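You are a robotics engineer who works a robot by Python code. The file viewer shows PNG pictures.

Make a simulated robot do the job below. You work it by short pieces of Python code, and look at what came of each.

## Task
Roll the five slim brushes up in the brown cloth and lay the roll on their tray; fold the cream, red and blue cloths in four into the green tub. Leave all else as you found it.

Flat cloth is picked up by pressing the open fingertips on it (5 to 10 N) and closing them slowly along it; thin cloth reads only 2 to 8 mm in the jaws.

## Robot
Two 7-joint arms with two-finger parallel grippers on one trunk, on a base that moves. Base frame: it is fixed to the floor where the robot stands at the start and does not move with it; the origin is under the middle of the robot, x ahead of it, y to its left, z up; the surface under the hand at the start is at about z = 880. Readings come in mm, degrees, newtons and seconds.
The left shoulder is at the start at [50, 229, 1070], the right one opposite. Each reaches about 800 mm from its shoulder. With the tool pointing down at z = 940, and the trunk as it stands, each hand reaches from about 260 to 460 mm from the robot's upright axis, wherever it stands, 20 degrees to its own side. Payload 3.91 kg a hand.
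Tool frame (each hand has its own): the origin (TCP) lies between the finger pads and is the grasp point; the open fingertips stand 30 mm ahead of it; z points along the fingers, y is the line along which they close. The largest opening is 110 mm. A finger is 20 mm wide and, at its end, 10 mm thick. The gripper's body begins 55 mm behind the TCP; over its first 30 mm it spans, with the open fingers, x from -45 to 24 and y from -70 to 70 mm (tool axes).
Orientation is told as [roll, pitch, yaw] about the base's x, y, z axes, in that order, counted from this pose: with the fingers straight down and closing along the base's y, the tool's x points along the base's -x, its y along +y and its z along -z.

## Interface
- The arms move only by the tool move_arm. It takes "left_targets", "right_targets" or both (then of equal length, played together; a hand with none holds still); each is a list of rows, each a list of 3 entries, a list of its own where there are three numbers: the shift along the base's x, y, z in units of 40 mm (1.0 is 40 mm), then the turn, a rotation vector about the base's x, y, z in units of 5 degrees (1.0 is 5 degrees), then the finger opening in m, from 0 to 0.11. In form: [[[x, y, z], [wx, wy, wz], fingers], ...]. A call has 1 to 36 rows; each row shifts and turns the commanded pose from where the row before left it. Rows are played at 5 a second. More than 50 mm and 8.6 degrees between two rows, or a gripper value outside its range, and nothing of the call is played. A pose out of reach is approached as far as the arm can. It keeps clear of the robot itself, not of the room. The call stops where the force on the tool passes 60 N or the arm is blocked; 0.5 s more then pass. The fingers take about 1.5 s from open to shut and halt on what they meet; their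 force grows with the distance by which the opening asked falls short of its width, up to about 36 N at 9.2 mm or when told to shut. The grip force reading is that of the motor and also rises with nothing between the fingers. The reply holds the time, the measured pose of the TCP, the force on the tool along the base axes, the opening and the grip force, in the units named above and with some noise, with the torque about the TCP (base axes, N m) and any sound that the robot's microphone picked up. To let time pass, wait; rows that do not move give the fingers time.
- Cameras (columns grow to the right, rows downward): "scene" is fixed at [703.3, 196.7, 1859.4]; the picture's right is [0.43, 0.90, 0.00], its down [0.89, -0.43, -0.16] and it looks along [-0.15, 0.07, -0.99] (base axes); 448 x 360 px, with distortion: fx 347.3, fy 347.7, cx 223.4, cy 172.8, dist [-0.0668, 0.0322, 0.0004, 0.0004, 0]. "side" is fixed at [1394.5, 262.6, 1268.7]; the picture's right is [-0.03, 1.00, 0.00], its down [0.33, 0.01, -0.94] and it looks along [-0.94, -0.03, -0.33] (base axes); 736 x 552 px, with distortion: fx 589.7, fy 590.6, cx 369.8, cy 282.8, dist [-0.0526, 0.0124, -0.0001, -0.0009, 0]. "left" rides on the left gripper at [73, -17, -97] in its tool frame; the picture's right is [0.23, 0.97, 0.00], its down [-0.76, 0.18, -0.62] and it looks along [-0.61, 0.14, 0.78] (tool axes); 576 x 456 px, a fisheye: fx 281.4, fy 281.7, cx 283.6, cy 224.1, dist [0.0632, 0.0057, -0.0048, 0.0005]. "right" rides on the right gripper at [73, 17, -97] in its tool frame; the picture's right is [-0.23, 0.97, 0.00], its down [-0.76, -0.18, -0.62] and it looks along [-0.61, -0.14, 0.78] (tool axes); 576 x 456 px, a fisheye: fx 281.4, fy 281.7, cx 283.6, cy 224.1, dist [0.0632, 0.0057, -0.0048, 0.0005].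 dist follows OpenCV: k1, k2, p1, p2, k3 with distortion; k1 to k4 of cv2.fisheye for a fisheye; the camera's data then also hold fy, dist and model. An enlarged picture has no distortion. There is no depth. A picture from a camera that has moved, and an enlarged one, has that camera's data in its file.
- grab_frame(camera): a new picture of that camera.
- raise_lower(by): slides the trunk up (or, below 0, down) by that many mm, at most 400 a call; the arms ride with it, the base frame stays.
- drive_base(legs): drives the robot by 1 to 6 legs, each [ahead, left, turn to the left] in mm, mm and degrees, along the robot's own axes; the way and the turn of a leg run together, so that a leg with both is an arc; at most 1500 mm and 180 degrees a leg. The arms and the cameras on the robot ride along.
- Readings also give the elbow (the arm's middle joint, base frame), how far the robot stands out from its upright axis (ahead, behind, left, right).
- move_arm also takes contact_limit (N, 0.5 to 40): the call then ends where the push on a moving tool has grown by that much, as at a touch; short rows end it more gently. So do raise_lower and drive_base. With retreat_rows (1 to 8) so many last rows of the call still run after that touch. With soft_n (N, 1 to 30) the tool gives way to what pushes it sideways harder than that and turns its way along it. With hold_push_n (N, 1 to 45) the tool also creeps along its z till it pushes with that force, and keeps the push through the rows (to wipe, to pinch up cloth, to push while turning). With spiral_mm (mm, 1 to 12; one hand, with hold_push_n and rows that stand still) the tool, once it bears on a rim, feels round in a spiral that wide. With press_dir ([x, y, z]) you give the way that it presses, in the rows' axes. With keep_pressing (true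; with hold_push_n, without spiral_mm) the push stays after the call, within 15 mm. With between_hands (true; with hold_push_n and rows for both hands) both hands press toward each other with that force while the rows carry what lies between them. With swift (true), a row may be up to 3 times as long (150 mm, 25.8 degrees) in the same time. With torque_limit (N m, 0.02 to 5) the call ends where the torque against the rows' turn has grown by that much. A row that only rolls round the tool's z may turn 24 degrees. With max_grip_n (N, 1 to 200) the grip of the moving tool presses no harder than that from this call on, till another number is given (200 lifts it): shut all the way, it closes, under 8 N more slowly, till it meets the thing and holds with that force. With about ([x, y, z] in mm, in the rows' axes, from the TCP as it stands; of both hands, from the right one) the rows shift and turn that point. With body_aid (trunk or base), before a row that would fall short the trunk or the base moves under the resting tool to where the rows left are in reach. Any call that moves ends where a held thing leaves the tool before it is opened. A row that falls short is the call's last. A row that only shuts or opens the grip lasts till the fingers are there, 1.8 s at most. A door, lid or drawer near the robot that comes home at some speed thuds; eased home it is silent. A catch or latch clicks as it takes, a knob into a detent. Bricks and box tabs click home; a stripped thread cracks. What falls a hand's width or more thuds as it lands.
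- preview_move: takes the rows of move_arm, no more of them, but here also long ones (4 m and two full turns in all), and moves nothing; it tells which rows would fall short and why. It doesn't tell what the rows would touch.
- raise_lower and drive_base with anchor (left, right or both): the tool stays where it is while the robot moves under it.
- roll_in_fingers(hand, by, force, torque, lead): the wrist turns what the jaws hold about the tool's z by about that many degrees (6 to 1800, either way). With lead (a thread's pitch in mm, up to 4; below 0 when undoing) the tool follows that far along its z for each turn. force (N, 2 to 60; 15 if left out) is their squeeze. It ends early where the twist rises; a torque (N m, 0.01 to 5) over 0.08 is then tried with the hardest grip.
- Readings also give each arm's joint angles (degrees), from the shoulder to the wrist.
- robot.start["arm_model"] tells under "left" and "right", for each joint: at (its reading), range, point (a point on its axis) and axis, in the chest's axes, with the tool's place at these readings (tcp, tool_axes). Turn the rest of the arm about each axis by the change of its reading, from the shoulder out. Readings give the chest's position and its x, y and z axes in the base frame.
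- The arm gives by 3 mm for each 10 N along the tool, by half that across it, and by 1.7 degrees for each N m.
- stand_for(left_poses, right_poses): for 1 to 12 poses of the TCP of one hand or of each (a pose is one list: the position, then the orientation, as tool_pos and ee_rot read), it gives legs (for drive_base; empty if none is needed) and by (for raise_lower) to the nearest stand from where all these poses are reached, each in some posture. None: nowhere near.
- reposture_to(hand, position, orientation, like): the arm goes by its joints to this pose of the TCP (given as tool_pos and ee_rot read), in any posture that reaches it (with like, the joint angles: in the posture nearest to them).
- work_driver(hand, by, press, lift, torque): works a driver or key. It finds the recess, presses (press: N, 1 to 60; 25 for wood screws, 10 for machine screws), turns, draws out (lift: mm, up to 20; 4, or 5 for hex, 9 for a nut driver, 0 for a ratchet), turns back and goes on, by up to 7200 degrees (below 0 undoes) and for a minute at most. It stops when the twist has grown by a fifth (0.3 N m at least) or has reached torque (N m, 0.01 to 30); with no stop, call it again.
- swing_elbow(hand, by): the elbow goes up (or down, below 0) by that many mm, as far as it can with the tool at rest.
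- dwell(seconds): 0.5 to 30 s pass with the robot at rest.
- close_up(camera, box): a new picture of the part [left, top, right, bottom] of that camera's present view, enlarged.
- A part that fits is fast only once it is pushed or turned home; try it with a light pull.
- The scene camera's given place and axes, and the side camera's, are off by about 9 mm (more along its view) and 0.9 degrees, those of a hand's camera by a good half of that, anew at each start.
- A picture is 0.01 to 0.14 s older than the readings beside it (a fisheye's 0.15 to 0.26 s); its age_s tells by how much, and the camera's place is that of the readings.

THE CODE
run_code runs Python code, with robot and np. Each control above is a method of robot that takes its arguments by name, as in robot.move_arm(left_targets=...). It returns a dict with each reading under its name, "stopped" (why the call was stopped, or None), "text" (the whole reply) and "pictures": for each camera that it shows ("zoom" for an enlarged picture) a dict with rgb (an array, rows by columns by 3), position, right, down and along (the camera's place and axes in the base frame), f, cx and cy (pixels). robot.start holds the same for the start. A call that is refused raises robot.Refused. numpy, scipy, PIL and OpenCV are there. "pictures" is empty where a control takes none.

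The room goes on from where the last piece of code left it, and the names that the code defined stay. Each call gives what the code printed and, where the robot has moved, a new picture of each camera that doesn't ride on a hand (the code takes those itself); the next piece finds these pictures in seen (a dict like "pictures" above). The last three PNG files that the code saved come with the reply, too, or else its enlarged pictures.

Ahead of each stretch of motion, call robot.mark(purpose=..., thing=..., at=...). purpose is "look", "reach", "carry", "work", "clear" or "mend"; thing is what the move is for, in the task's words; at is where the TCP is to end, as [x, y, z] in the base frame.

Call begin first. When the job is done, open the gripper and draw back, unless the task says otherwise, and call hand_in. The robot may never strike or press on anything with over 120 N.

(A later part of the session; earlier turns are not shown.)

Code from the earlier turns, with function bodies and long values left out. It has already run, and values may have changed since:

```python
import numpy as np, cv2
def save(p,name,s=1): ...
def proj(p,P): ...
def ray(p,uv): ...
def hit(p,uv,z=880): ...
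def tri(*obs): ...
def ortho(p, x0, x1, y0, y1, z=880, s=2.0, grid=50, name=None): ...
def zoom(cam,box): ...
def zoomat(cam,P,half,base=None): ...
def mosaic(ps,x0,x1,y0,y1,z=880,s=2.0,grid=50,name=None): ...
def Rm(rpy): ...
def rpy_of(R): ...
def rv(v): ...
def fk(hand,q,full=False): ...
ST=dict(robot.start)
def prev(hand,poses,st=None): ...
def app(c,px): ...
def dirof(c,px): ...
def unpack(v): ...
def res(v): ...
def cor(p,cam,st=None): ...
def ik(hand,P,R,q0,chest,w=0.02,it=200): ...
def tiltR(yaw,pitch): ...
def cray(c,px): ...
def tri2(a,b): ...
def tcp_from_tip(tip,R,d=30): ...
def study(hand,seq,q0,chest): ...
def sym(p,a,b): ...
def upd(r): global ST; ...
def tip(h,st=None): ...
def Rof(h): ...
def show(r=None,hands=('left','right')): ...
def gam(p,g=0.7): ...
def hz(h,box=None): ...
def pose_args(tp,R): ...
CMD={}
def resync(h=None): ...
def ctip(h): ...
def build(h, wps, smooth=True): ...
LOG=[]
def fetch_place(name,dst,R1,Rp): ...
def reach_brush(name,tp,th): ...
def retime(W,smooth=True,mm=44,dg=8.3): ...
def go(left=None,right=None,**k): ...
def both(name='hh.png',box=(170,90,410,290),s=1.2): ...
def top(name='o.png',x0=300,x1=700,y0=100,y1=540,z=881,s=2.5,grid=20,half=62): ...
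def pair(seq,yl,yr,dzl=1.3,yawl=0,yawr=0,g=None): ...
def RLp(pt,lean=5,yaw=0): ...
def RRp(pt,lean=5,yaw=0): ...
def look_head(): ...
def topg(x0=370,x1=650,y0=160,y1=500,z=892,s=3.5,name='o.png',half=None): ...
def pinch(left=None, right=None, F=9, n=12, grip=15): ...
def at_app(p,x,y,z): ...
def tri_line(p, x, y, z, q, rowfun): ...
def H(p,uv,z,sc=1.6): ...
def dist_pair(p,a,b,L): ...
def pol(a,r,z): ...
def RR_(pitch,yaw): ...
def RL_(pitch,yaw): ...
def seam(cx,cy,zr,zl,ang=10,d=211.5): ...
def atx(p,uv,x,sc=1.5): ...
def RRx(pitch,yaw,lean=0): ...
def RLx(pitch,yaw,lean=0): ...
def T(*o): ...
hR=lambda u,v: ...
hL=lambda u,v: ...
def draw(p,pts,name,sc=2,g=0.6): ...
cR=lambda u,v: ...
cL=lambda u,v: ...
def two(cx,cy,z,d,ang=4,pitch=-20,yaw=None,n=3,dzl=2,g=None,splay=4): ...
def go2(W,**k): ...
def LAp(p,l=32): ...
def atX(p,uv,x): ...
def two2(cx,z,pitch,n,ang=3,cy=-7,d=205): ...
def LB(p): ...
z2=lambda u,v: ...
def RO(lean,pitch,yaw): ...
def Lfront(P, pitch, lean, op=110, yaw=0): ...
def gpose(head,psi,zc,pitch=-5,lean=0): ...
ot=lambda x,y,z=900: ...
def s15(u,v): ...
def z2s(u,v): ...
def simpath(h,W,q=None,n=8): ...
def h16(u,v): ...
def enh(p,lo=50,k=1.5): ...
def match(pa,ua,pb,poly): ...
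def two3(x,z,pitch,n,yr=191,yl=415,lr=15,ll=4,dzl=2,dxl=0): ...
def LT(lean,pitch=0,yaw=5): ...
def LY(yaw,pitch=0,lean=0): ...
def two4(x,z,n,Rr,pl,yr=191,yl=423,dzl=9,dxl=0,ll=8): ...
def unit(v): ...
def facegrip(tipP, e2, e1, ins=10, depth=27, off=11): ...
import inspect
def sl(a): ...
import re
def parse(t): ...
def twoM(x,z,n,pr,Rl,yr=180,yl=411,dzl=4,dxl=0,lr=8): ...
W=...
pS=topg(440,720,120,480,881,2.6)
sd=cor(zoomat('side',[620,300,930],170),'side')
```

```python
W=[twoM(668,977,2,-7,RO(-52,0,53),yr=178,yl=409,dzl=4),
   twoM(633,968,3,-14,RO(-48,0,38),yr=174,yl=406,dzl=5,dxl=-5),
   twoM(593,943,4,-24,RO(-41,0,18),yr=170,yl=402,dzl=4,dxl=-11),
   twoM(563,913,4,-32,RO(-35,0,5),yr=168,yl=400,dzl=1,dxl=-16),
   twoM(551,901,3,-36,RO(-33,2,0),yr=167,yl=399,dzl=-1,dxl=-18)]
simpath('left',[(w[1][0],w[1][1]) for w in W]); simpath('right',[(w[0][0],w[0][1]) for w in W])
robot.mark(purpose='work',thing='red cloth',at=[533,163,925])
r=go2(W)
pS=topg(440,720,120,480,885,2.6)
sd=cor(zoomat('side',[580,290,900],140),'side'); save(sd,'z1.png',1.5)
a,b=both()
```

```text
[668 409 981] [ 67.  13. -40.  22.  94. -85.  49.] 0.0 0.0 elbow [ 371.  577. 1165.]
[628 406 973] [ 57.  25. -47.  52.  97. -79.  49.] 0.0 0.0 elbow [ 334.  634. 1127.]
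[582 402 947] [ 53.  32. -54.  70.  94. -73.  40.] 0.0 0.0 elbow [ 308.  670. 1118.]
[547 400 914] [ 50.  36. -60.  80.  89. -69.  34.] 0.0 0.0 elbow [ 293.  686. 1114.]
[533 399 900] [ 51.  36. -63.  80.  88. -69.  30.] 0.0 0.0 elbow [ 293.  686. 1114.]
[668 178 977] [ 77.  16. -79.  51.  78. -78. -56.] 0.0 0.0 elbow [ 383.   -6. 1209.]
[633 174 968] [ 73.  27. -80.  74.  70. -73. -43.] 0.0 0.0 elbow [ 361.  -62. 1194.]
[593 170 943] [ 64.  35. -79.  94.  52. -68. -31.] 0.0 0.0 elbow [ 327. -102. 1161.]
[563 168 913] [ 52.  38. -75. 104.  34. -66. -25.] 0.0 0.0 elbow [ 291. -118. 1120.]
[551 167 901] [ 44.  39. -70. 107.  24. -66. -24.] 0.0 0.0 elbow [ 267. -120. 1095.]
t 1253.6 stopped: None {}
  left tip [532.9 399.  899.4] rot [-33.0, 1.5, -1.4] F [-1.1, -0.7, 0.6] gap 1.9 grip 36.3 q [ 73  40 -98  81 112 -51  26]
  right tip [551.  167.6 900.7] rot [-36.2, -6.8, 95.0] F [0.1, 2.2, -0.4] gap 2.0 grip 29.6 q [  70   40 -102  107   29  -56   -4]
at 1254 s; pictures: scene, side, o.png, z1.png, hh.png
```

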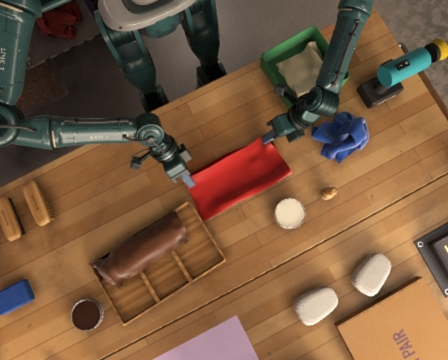

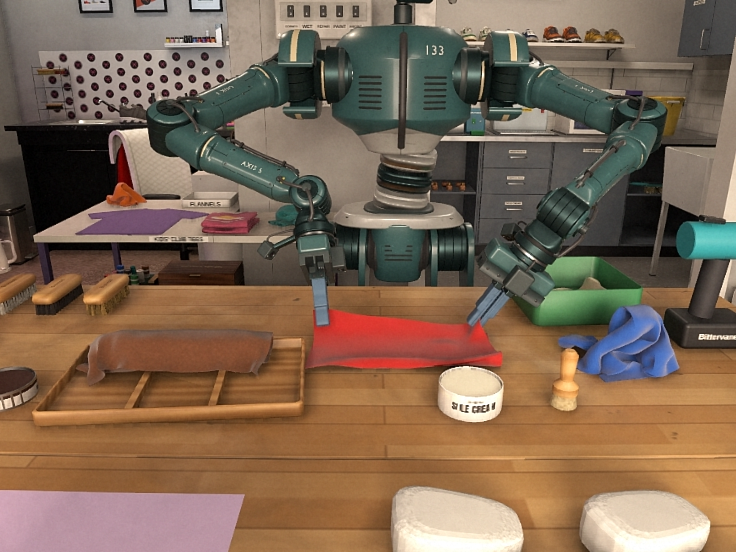

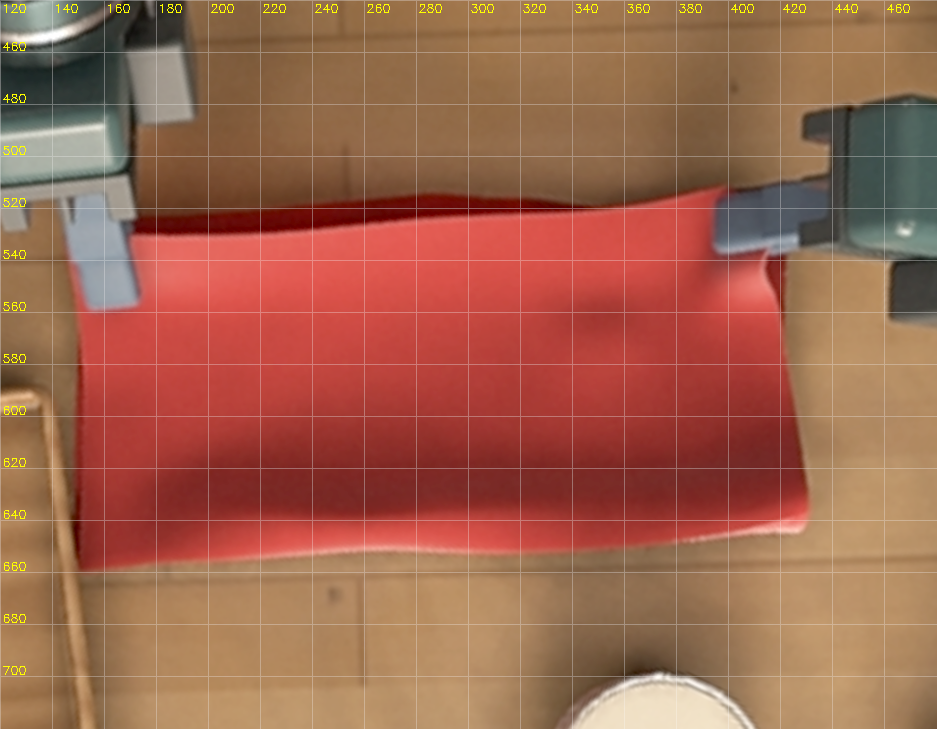

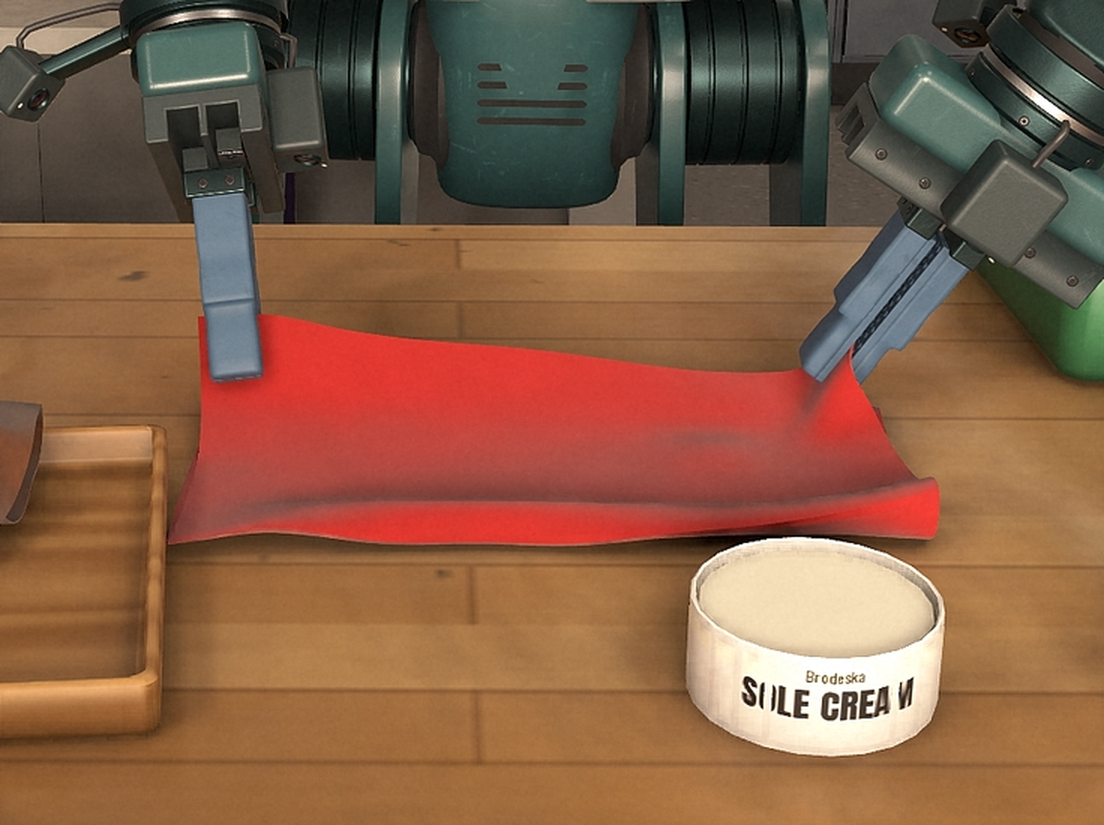

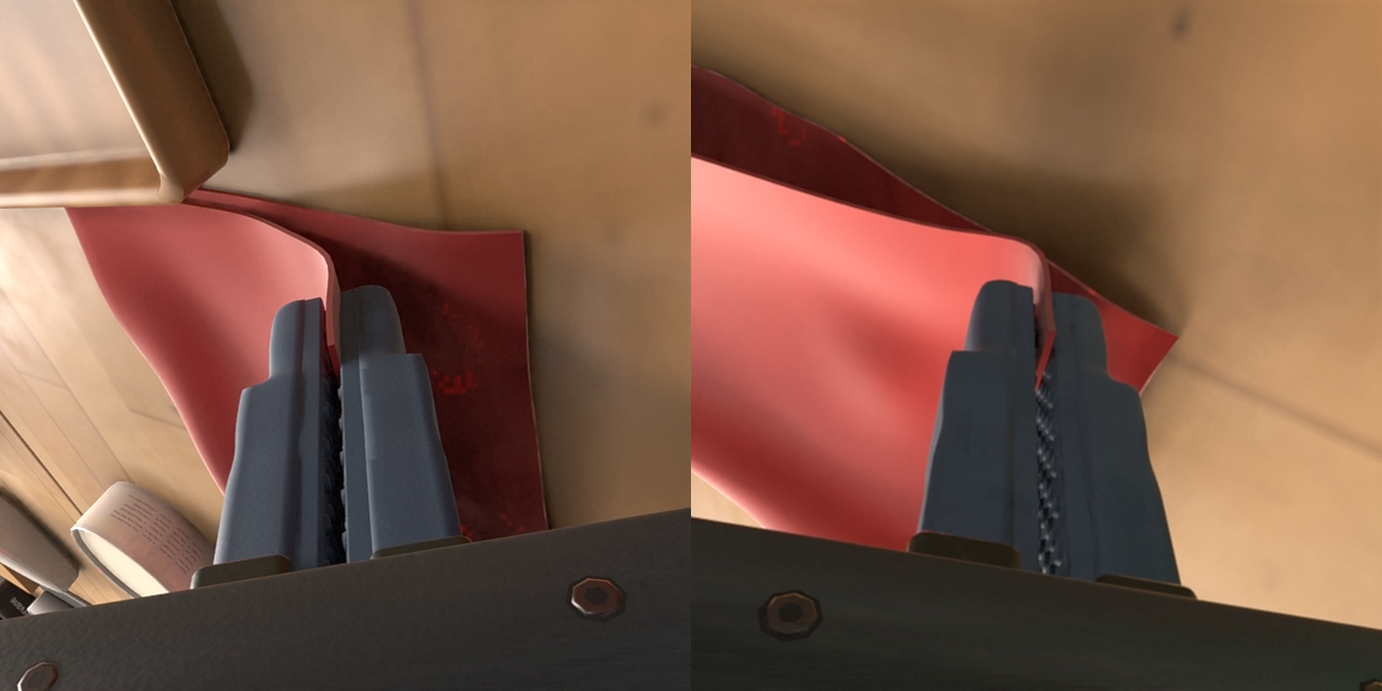

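```python
robot.mark(purpose='clear',thing='red cloth',at=[460,90,1068])
r=go(right=[(None,None,14,2),([516,165,908],RRx(-38,0,8),14,3),([495,150,960],RRx(-28,0,8),22,3),([466,90,1039],RRx(-12,0,5),30,5)],
     left=[(None,None,14,2),([533,431,915],RO(-35,2,0),14,3),([535,420,965],RO(-24,0,0),35,3),([520,350,990],RR_(-6,0),66,5)])
pS=topg(440,720,120,480,885,2.6)
sd=cor(zoomat('side',[580,290,900],140),'side'); save(sd,'z1.png',1.5)
a=hz('left'); save(a,'l0.png',1.6)
```

```text
t 1257.7 stopped: None {}
  left tip [519.5 349.7 990.1] rot [0.0, -6.0, -0.1] F [-0.7, 1.7, 0.2] gap 65.6 grip 0.0 q [  96   22 -109   94   89  -71   72]
  right tip [ 466.1   89.4 1039.2] rot [-12.2, -5.0, 90.8] F [0.1, -0.5, -0.5] gap 31.1 grip 0.1 q [ 92  57 -96 121  80 -76 -25]
at 1258 s; pictures: scene, side, o.png, z1.png, l0.png
```

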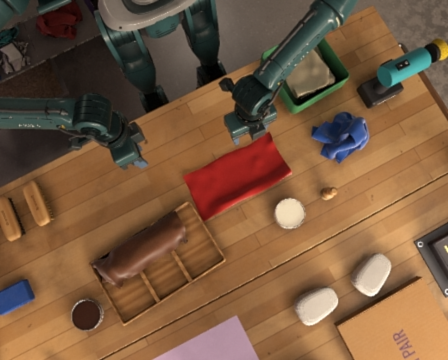

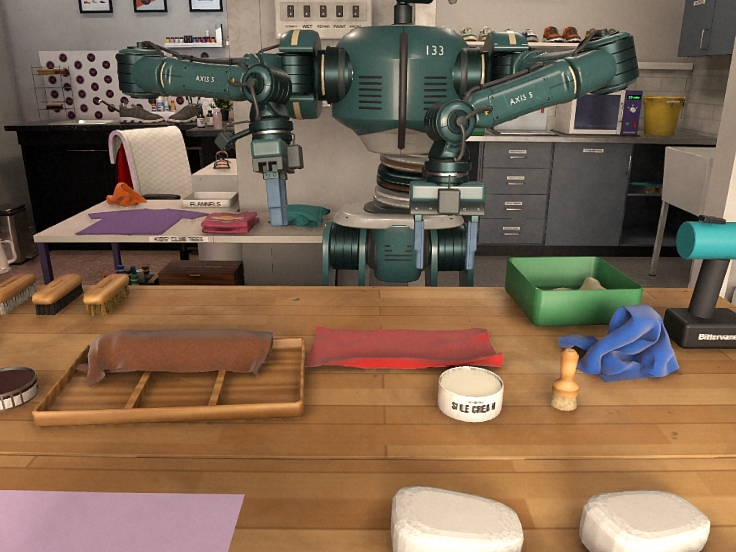

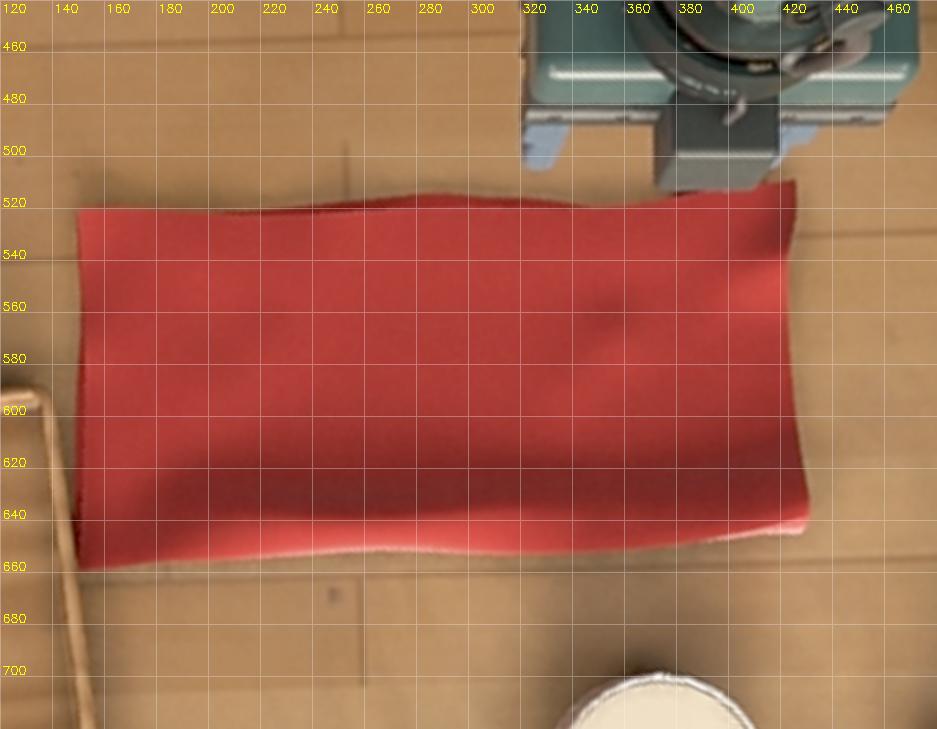

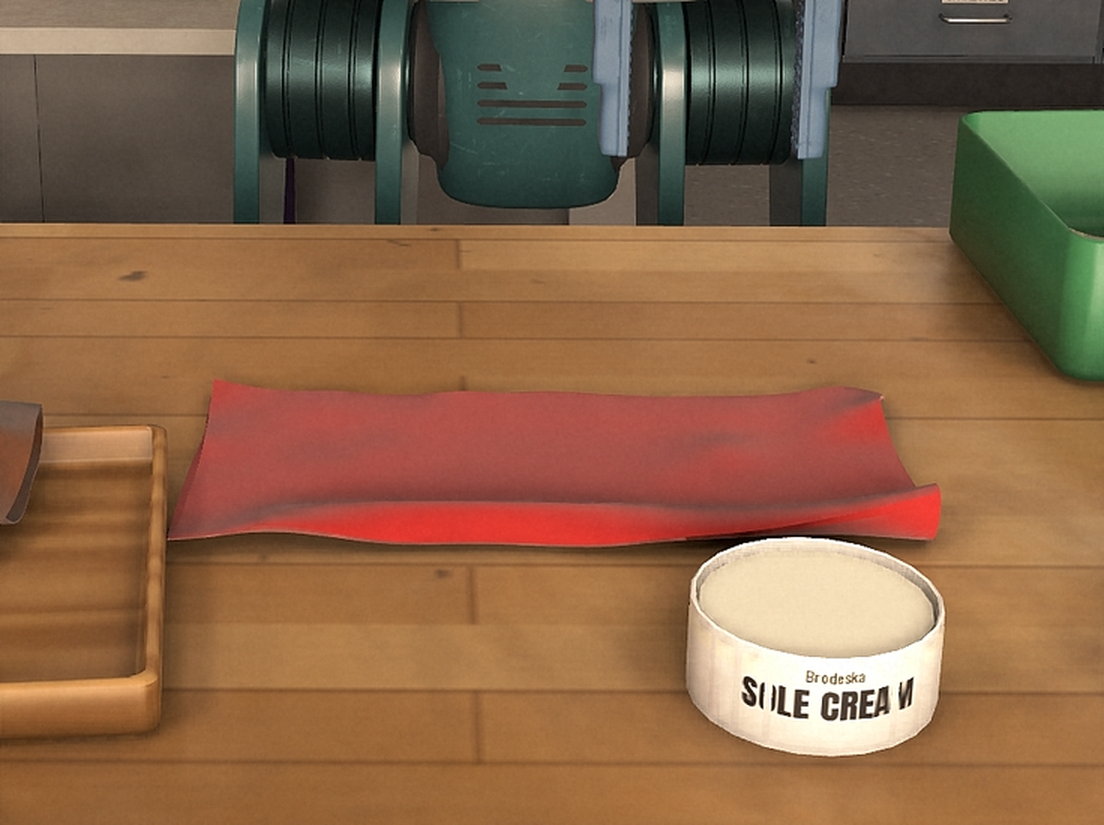

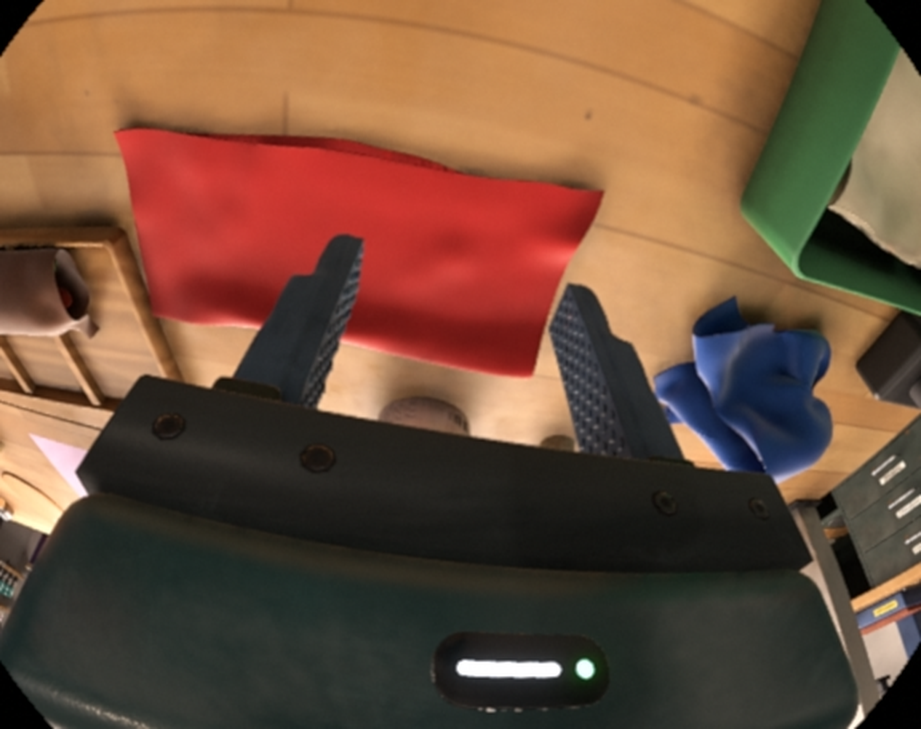

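```python
robot.mark(purpose='reach',thing='red cloth',at=[580,288,915])
r=go(left=[([572,298,935],RR_(-7,2),84,4),([584,288,889.5],RR_(-7,2),84,4)])
robot.mark(purpose='work',thing='red cloth',at=[580,288,913])
r=go(left=[(None,None,84,3)],hold_push_n=8,press_dir=[0,0,-1],check=False)
pS=topg(440,720,120,480,885,2.6)
a=hz('left'); save(a,'l0.png',1.6)
```

```text
t 1259.7 stopped: None {}
  left tip [583.4 287.4 889.3] rot [0.1, -6.9, 1.7] F [-0.6, 1.6, 0.4] gap 84.3 grip 0.0 q [  82    2 -111   60   87  -64   62]
t 1260.6 stopped: None {}
  left tip [583.5 287.7 884.9] rot [0.0, -7.0, 1.7] F [-2.3, 3.2, 10.6] gap 84.3 grip 0.1 q [  81    2 -111   59   87  -64   62]
at 1261 s; pictures: scene, side, o.png, l0.png
```

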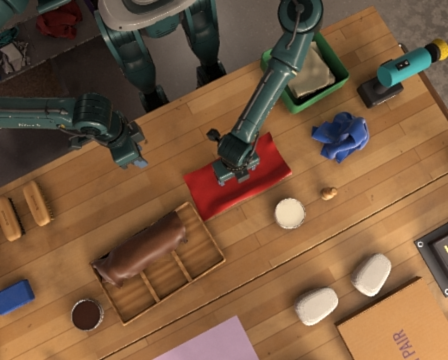

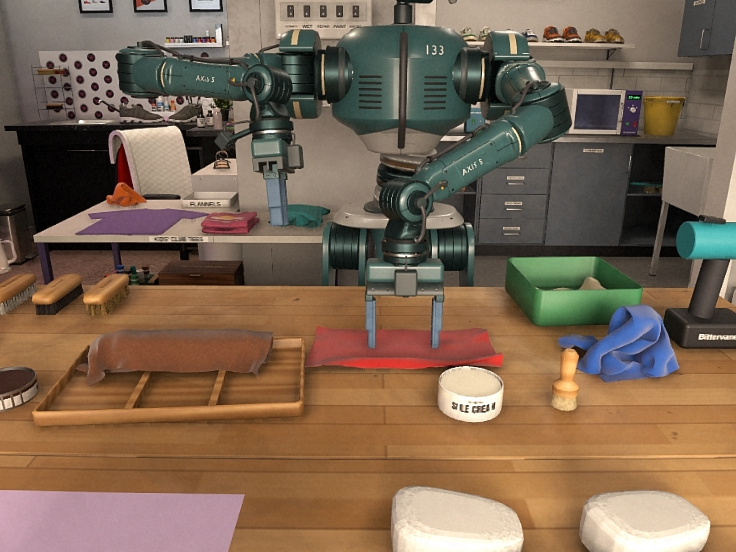

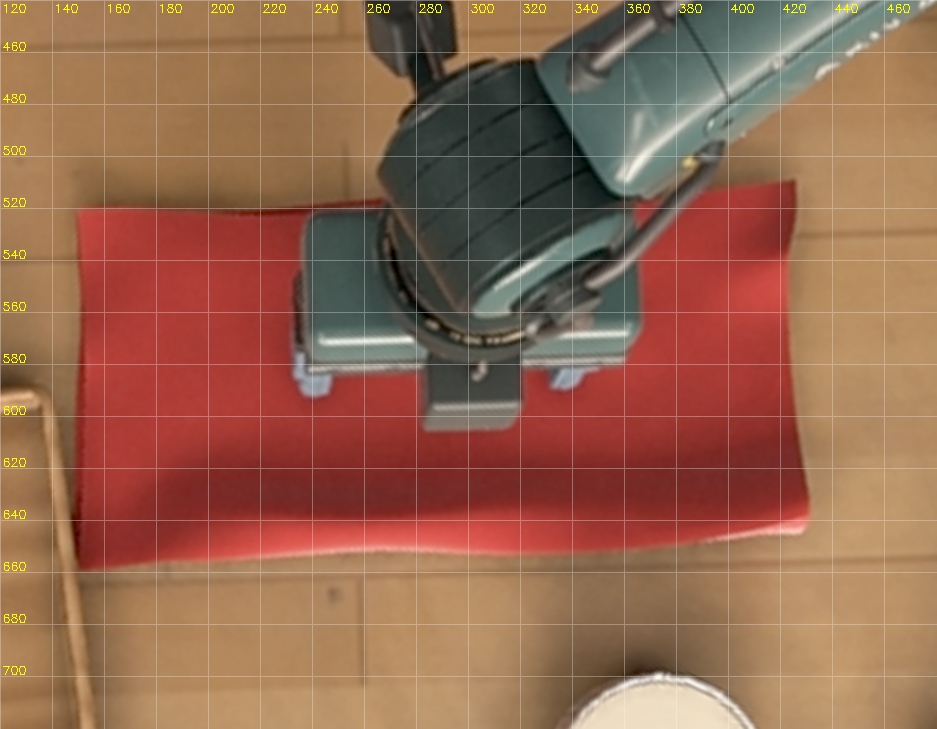

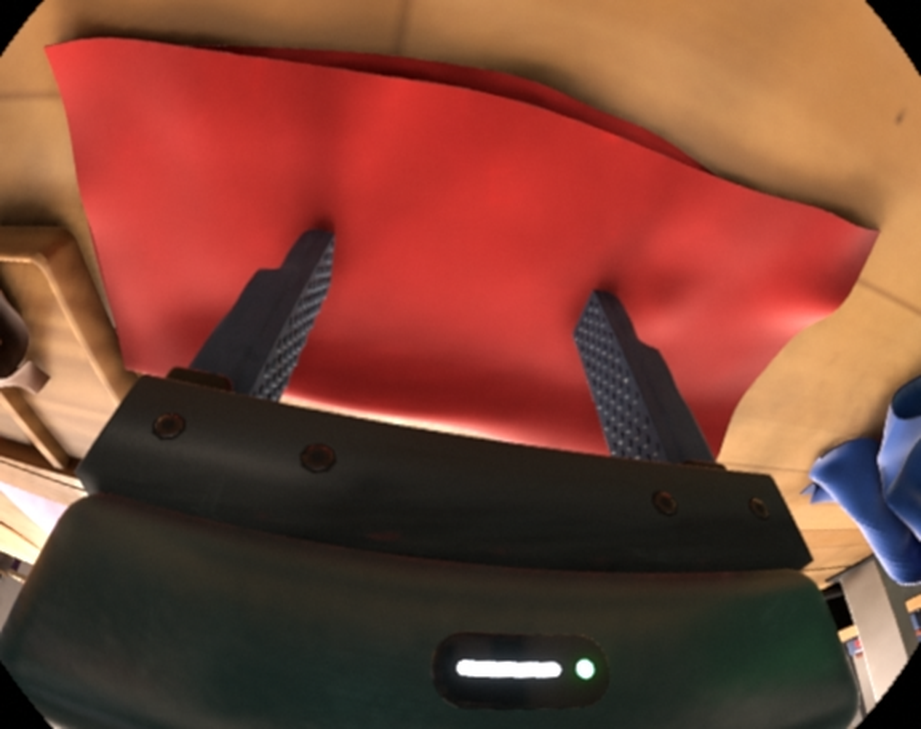

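```python
r=go(left=[(None,None,0,8)],hold_push_n=8,press_dir=[0,0,-1],check=False,smooth=False)
resync('left'); CMD['left'][2]=0.0
pS=topg(440,720,120,480,885,2.6)
a=hz('left'); save(a,'l0.png',1.6)
sd=cor(zoomat('side',[580,290,900],110),'side'); save(sd,'z1.png',1.5)
```

```text
t 1268.8 stopped: None {}
  left tip [584.5 288.4 885.1] rot [0.1, -7.3, 1.7] F [-1.3, 3.6, 8.2] gap 3.4 grip 11.6 q [  81    2 -111   59   86  -64   62]
at 1269 s; pictures: scene, side, o.png, l0.png, z1.png
```

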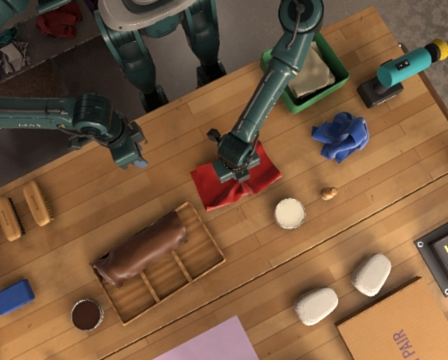

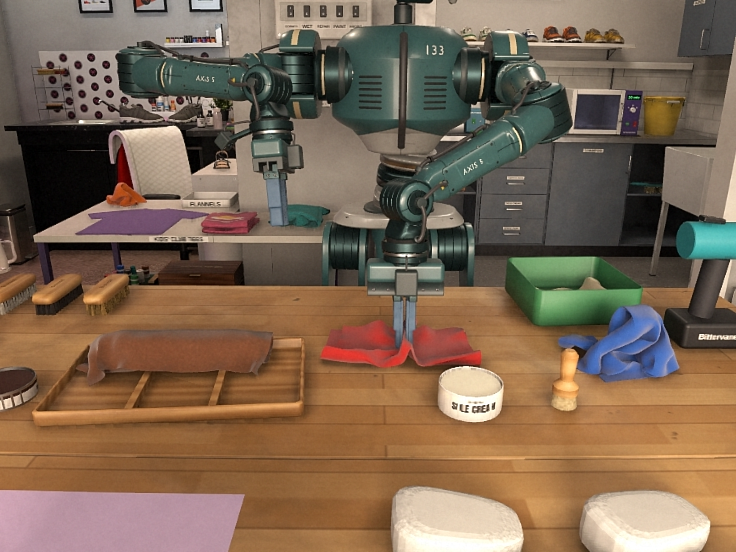

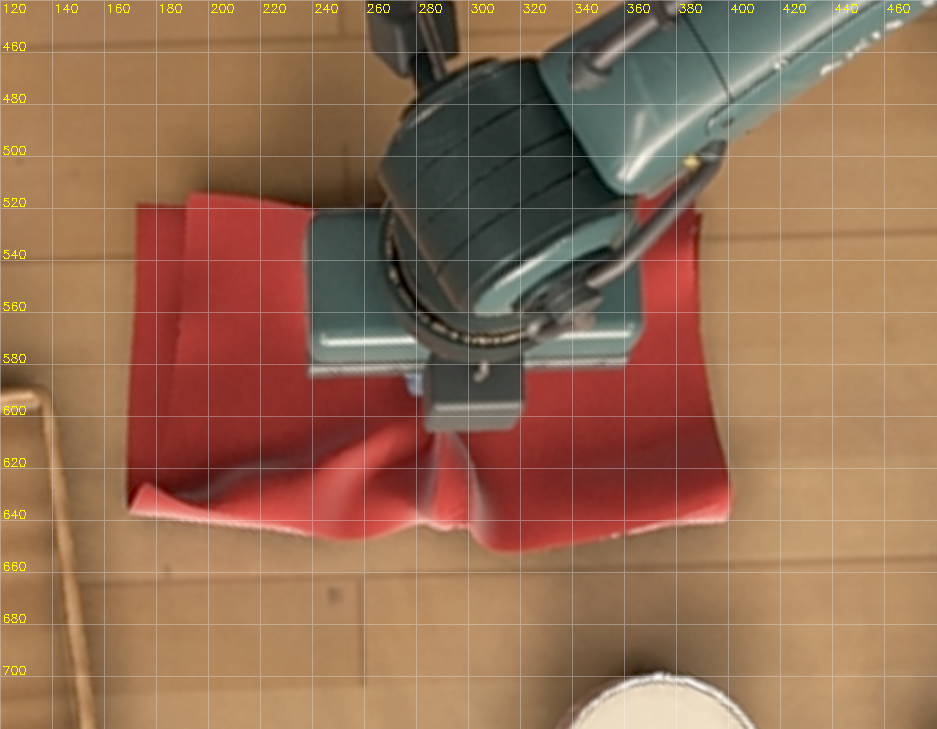

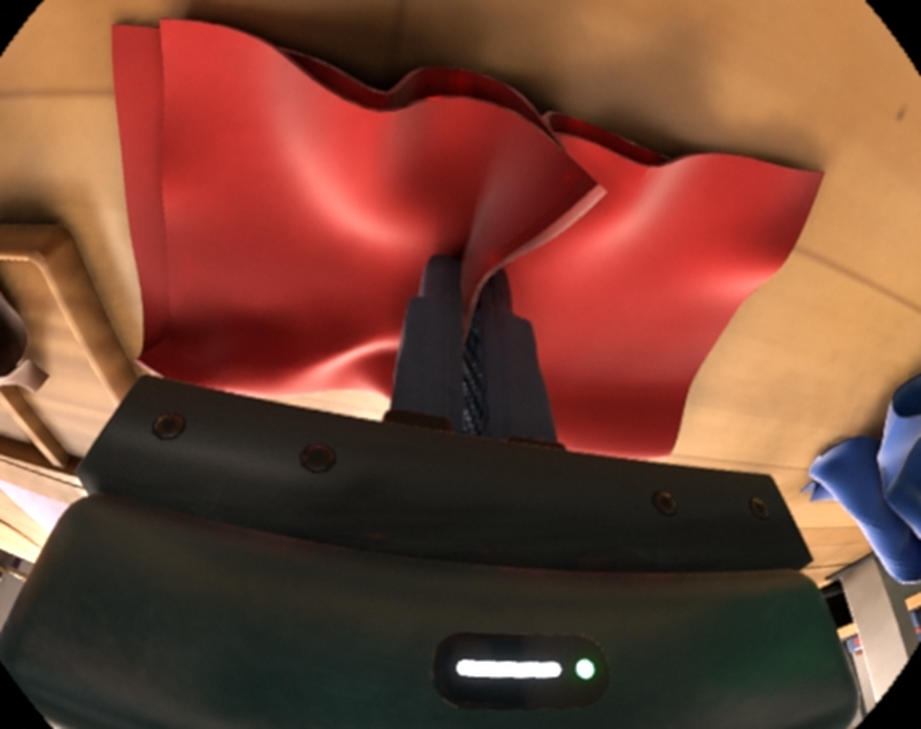

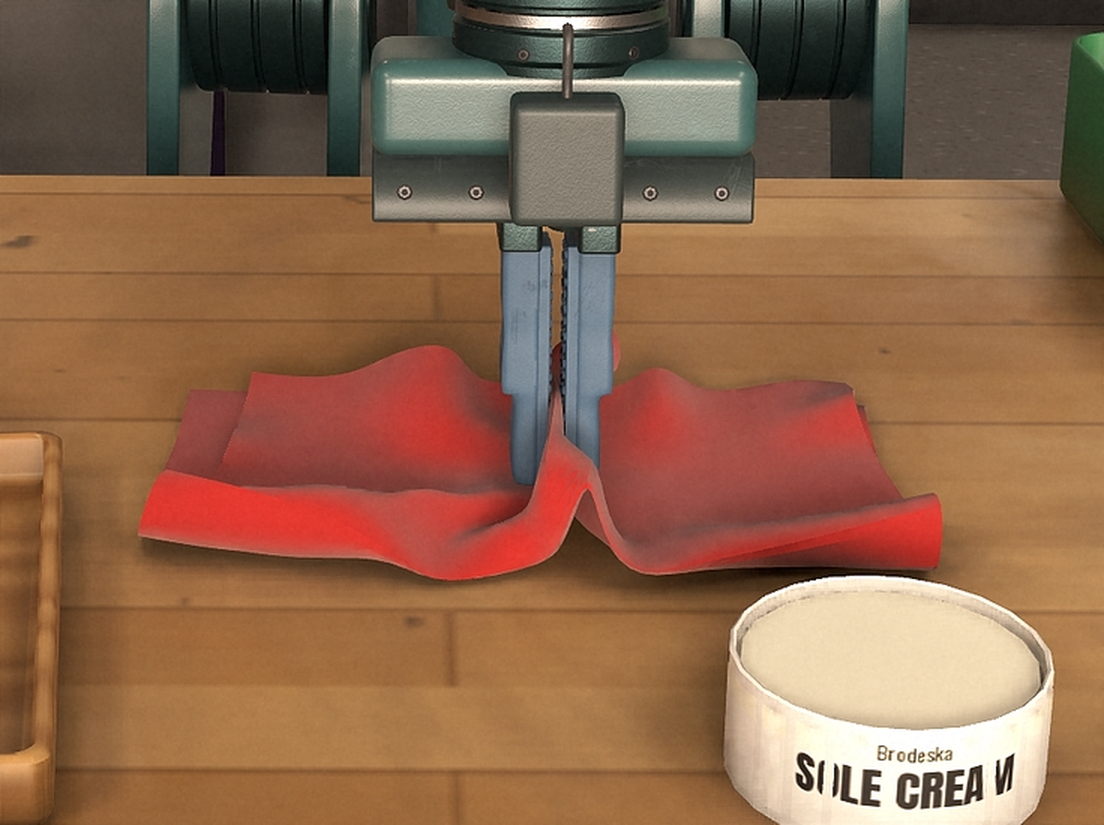

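```python
a=hz('left',(200,10,420,230)); save(a,'l0.png',1.6)
sd=cor(zoomat('side',[600,290,895],45),'side'); save(sd,'z1.png',1.5)
b=hz('right'); save(b,'r0.png',1.6)
print(ST['left_finger_gap'],ST['left_grasp_force'],ST['left_contact_force'],tip('left'))
```

```text
3.4 11.6 [-1.3, 3.6, 8.2] [584.5 288.4 885.1]
at 1269 s; pictures: l0.png, z1.png, r0.png
```

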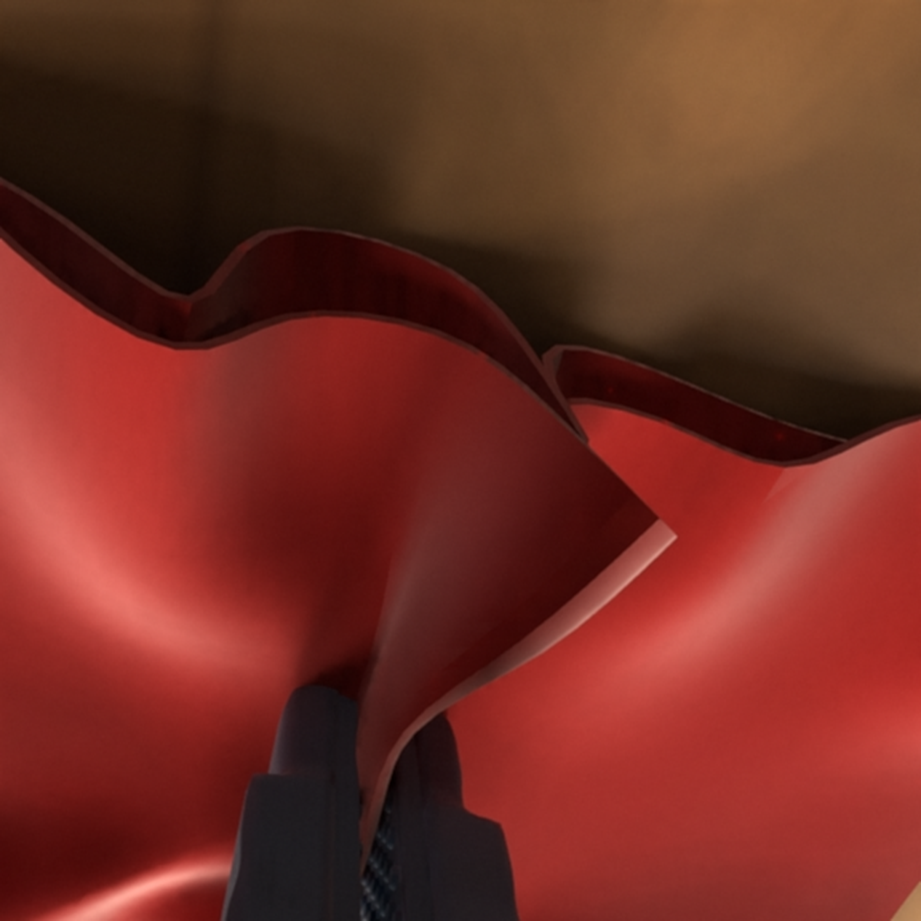

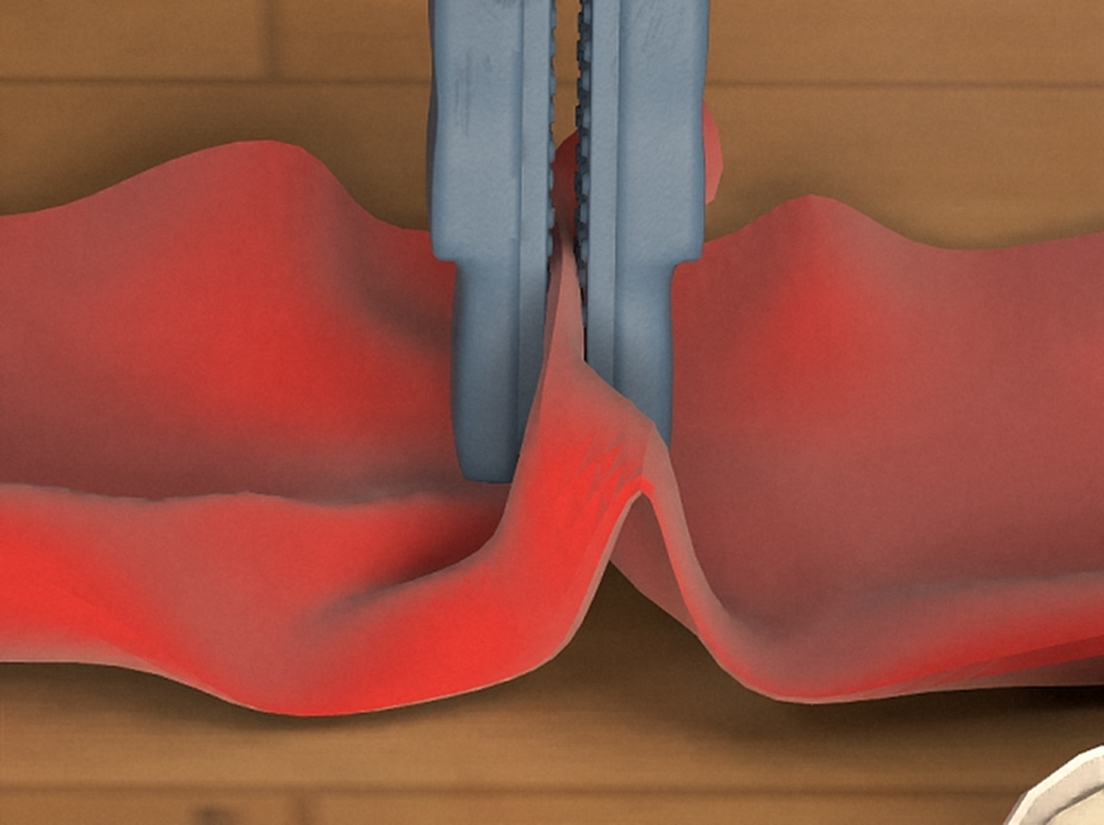

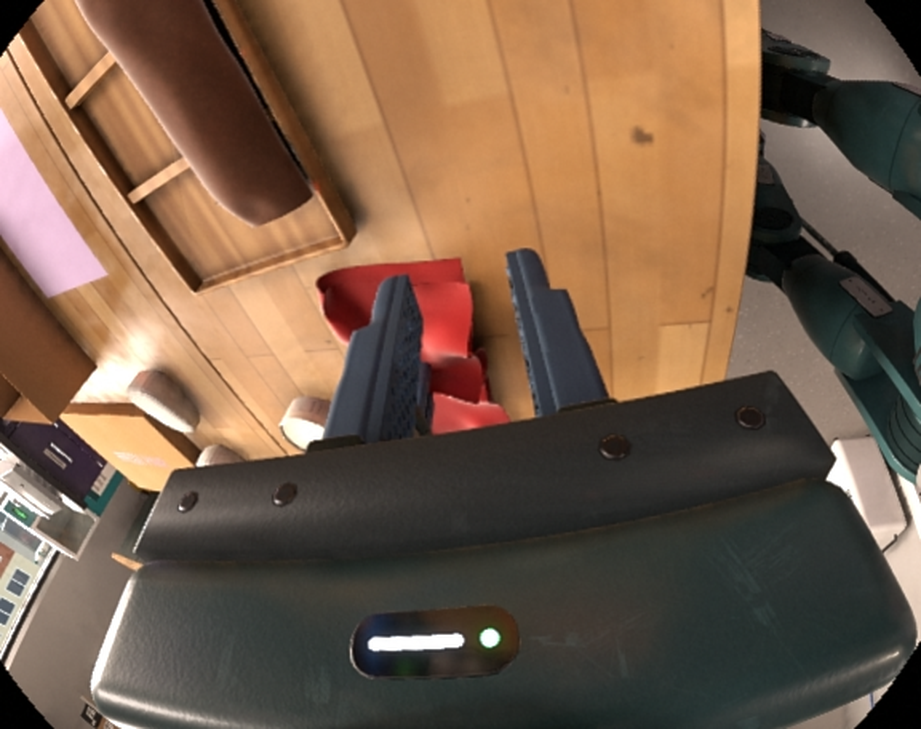

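```python
for t in LOG[-60:]:
    t=str(t); o=parse(t)
    if 'time_s' in o and o['time_s'] in (1098.2,1105.2,1106.8,1109.4,1174.4,1182.6,1185.9,1260.6,1268.8):
        print(o['time_s'],re.search(r'left_finger_gap: .*',t).group(0),re.search(r'left_grasp_force: .*',t).group(0),re.search(r'left_contact_force: .*',t).group(0), o['left_tool_pos'], t[t.rfind('\n',0,len(t)-1):][:200])
print(r['text'][-900:])
```

```text
1098.2 left_finger_gap: 45.1 left_grasp_force: 0.2 left_contact_force: [-1.5, 2.7, 5.2] [532.7, 282.7, 913.4] 
stops so far: 1
1105.2 left_finger_gap: 3.1 left_grasp_force: 18.0 left_contact_force: [-0.4, 0.6, 5.8] [533.4, 281.7, 913.2] 
stops so far: 1
1106.8 left_finger_gap: 3.1 left_grasp_force: 18.0 left_contact_force: [-0.6, 1.8, -0.3] [529.9, 286.2, 991.3] 
stops so far: 1
1109.4 left_finger_gap: 3.1 left_grasp_force: 18.0 left_contact_force: [-0.5, 1.8, -0.1] [461.0, 380.1, 1120.2] 
stops so far: 1
1174.4 left_finger_gap: 83.8 left_grasp_force: 0.0 left_contact_force: [-2.2, 3.6, 10.2] [575.4, 293.3, 914.3] 
stops so far: 1
1182.6 left_finger_gap: 6.1 left_grasp_force: 18.9 left_contact_force: [-0.9, 0.1, 8.5] [575.1, 291.7, 914.3] 
stops so far: 1
1185.9 left_finger_gap: 6.1 left_grasp_force: 18.4 left_contact_force: [-0.3, 1.6, 0.1] [490.7, 380.5, 1119.6] 
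stops so far: 1
1260.6 left_finger_gap: 84.3 left_grasp_force: 0.1 left_contact_force: [-2.3, 3.2, 10.6] [579.8, 287.6, 914.7] 
stops so far: 1
1268.8 left_finger_gap: 3.4 left_grasp_force: 11.6 left_contact_force: [-1.3, 3.6, 8.2] [580.7, 288.2, 914.9] 
stops so far: 1
_force: [-1.3, 3.6, 8.2]
left_mean force: [-1.1, 3.13, 8.15]
left_moment: [-0.1, -0.07, -0.02]
left_finger_gap: 3.4
left_grasp_force: 11.6
left_joint angles: [81.3, 2.4, -110.9, 59.2, 86.3, -63.9, 62.4]
left_elbow: [392.2, 511.1, 1217.0]
right_tool_pos: [459.2, 86.9, 1068.5]
right_ee_rot: [-12.3, -5.0, 90.9]
right_contact_force: [0.3, -0.4, -0.3]
right_mean force: [0.12, -0.39, -0.37]
right_moment: [0.06, 0.02, 0.01]
right_finger_gap: 31.1
right_grasp_force: 0.1
right_joint angles: [92.2, 56.9, -96.2, 121.1, 79.9, -75.8, -24.8]
right_elbow: [270.9, -190.0, 1275.8]
left joints allow a turn about the tool's z of: [230.0, -110.0]
trunk travel left (down, up): [-491.0, 12.0]
robot x, y, heading: [43.5, 289.0, -0.4]
stands out: [580.0, 300.0, 300.0, 540.0]
chest position: [35.2, 288.6, 1271.3]
chest axes: [[1.0, -0.0019, 0.0008], [0.0019, 1.0, -0.0002], [-0.0008, 0.0002, 1.0]]
stops so far: 1
at 1269 s; pictures: none, as the robot has not moved
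```

```python
b=hz('right',(245,190,345,290)); save(b,'r0.png',1.6)
for uv in [(588,440),(677,537),(545,360),(185,297),(185,347),(290,230),(330,315),(570,400)]:
    print(uv,atX(a,h16(*uv),520),atX(a,h16(*uv),530))
```

```text
(588, 440) [520. 290. 931.] [530. 300. 894.]
(677, 537) [520. 293. 945.] [530. 306. 916.]
(545, 360) [520. 289. 912.] [530. 299. 866.]
(185, 297) [520. 259. 925.] [530. 254. 886.]
(185, 347) [520. 260. 936.] [530. 256. 902.]
(290, 230) [520. 264. 892.] [530. 262. 836.]
(330, 315) [520. 269. 918.] [530. 270. 875.]
(570, 400) [520. 289. 922.] [530. 300. 881.]
at 1269 s; pictures: r0.png
```

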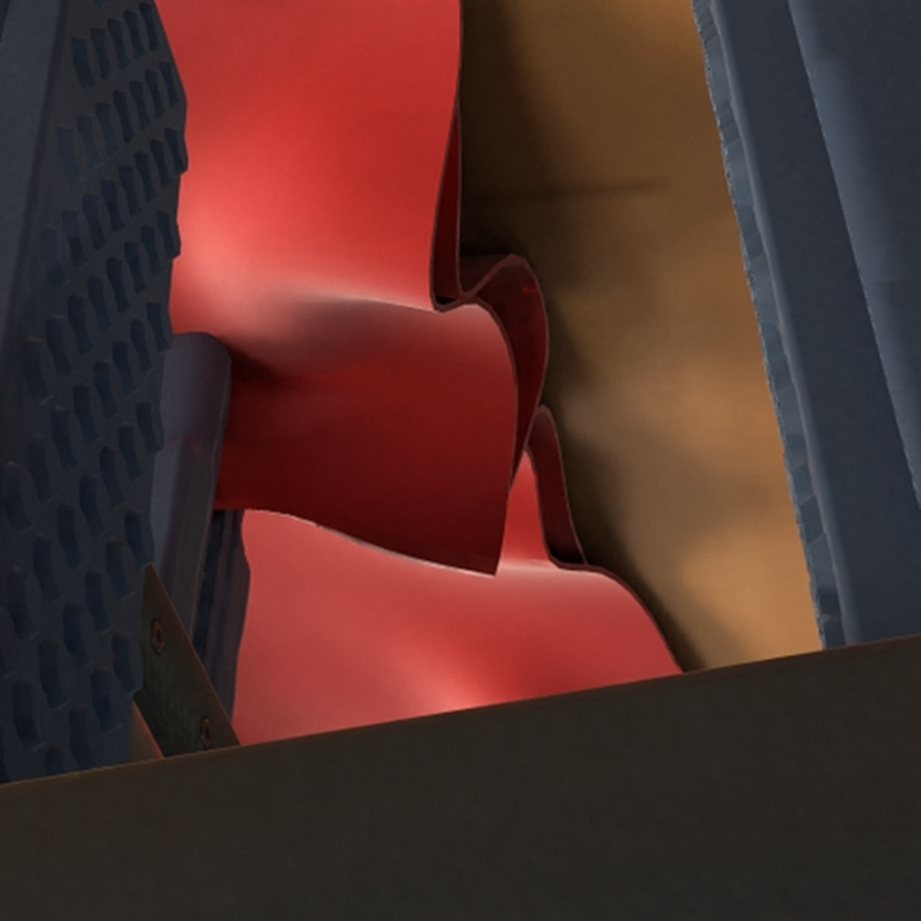

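```python
robot.mark(purpose='carry',thing='red cloth',at=[580,288,946])
r=go(left=[([584,288.5,916],None,0,4)])
a=hz('left',(150,0,450,300)); save(a,'l0.png',1.6)
sd=cor(zoomat('side',[600,290,910],70),'side'); save(sd,'z1.png',1.5)
b=hz('right',(235,180,365,310)); save(b,'r0.png',1.6)
```

```text
t 1270.0 stopped: None {}
  left tip [583.  288.  912.8] rot [0.0, -7.1, 1.7] F [-0.9, 1.6, -0.1] gap 3.4 grip 12.2 q [  84    4 -109   63   87  -67   64]
at 1270 s; pictures: scene, side, l0.png, z1.png, r0.png
```

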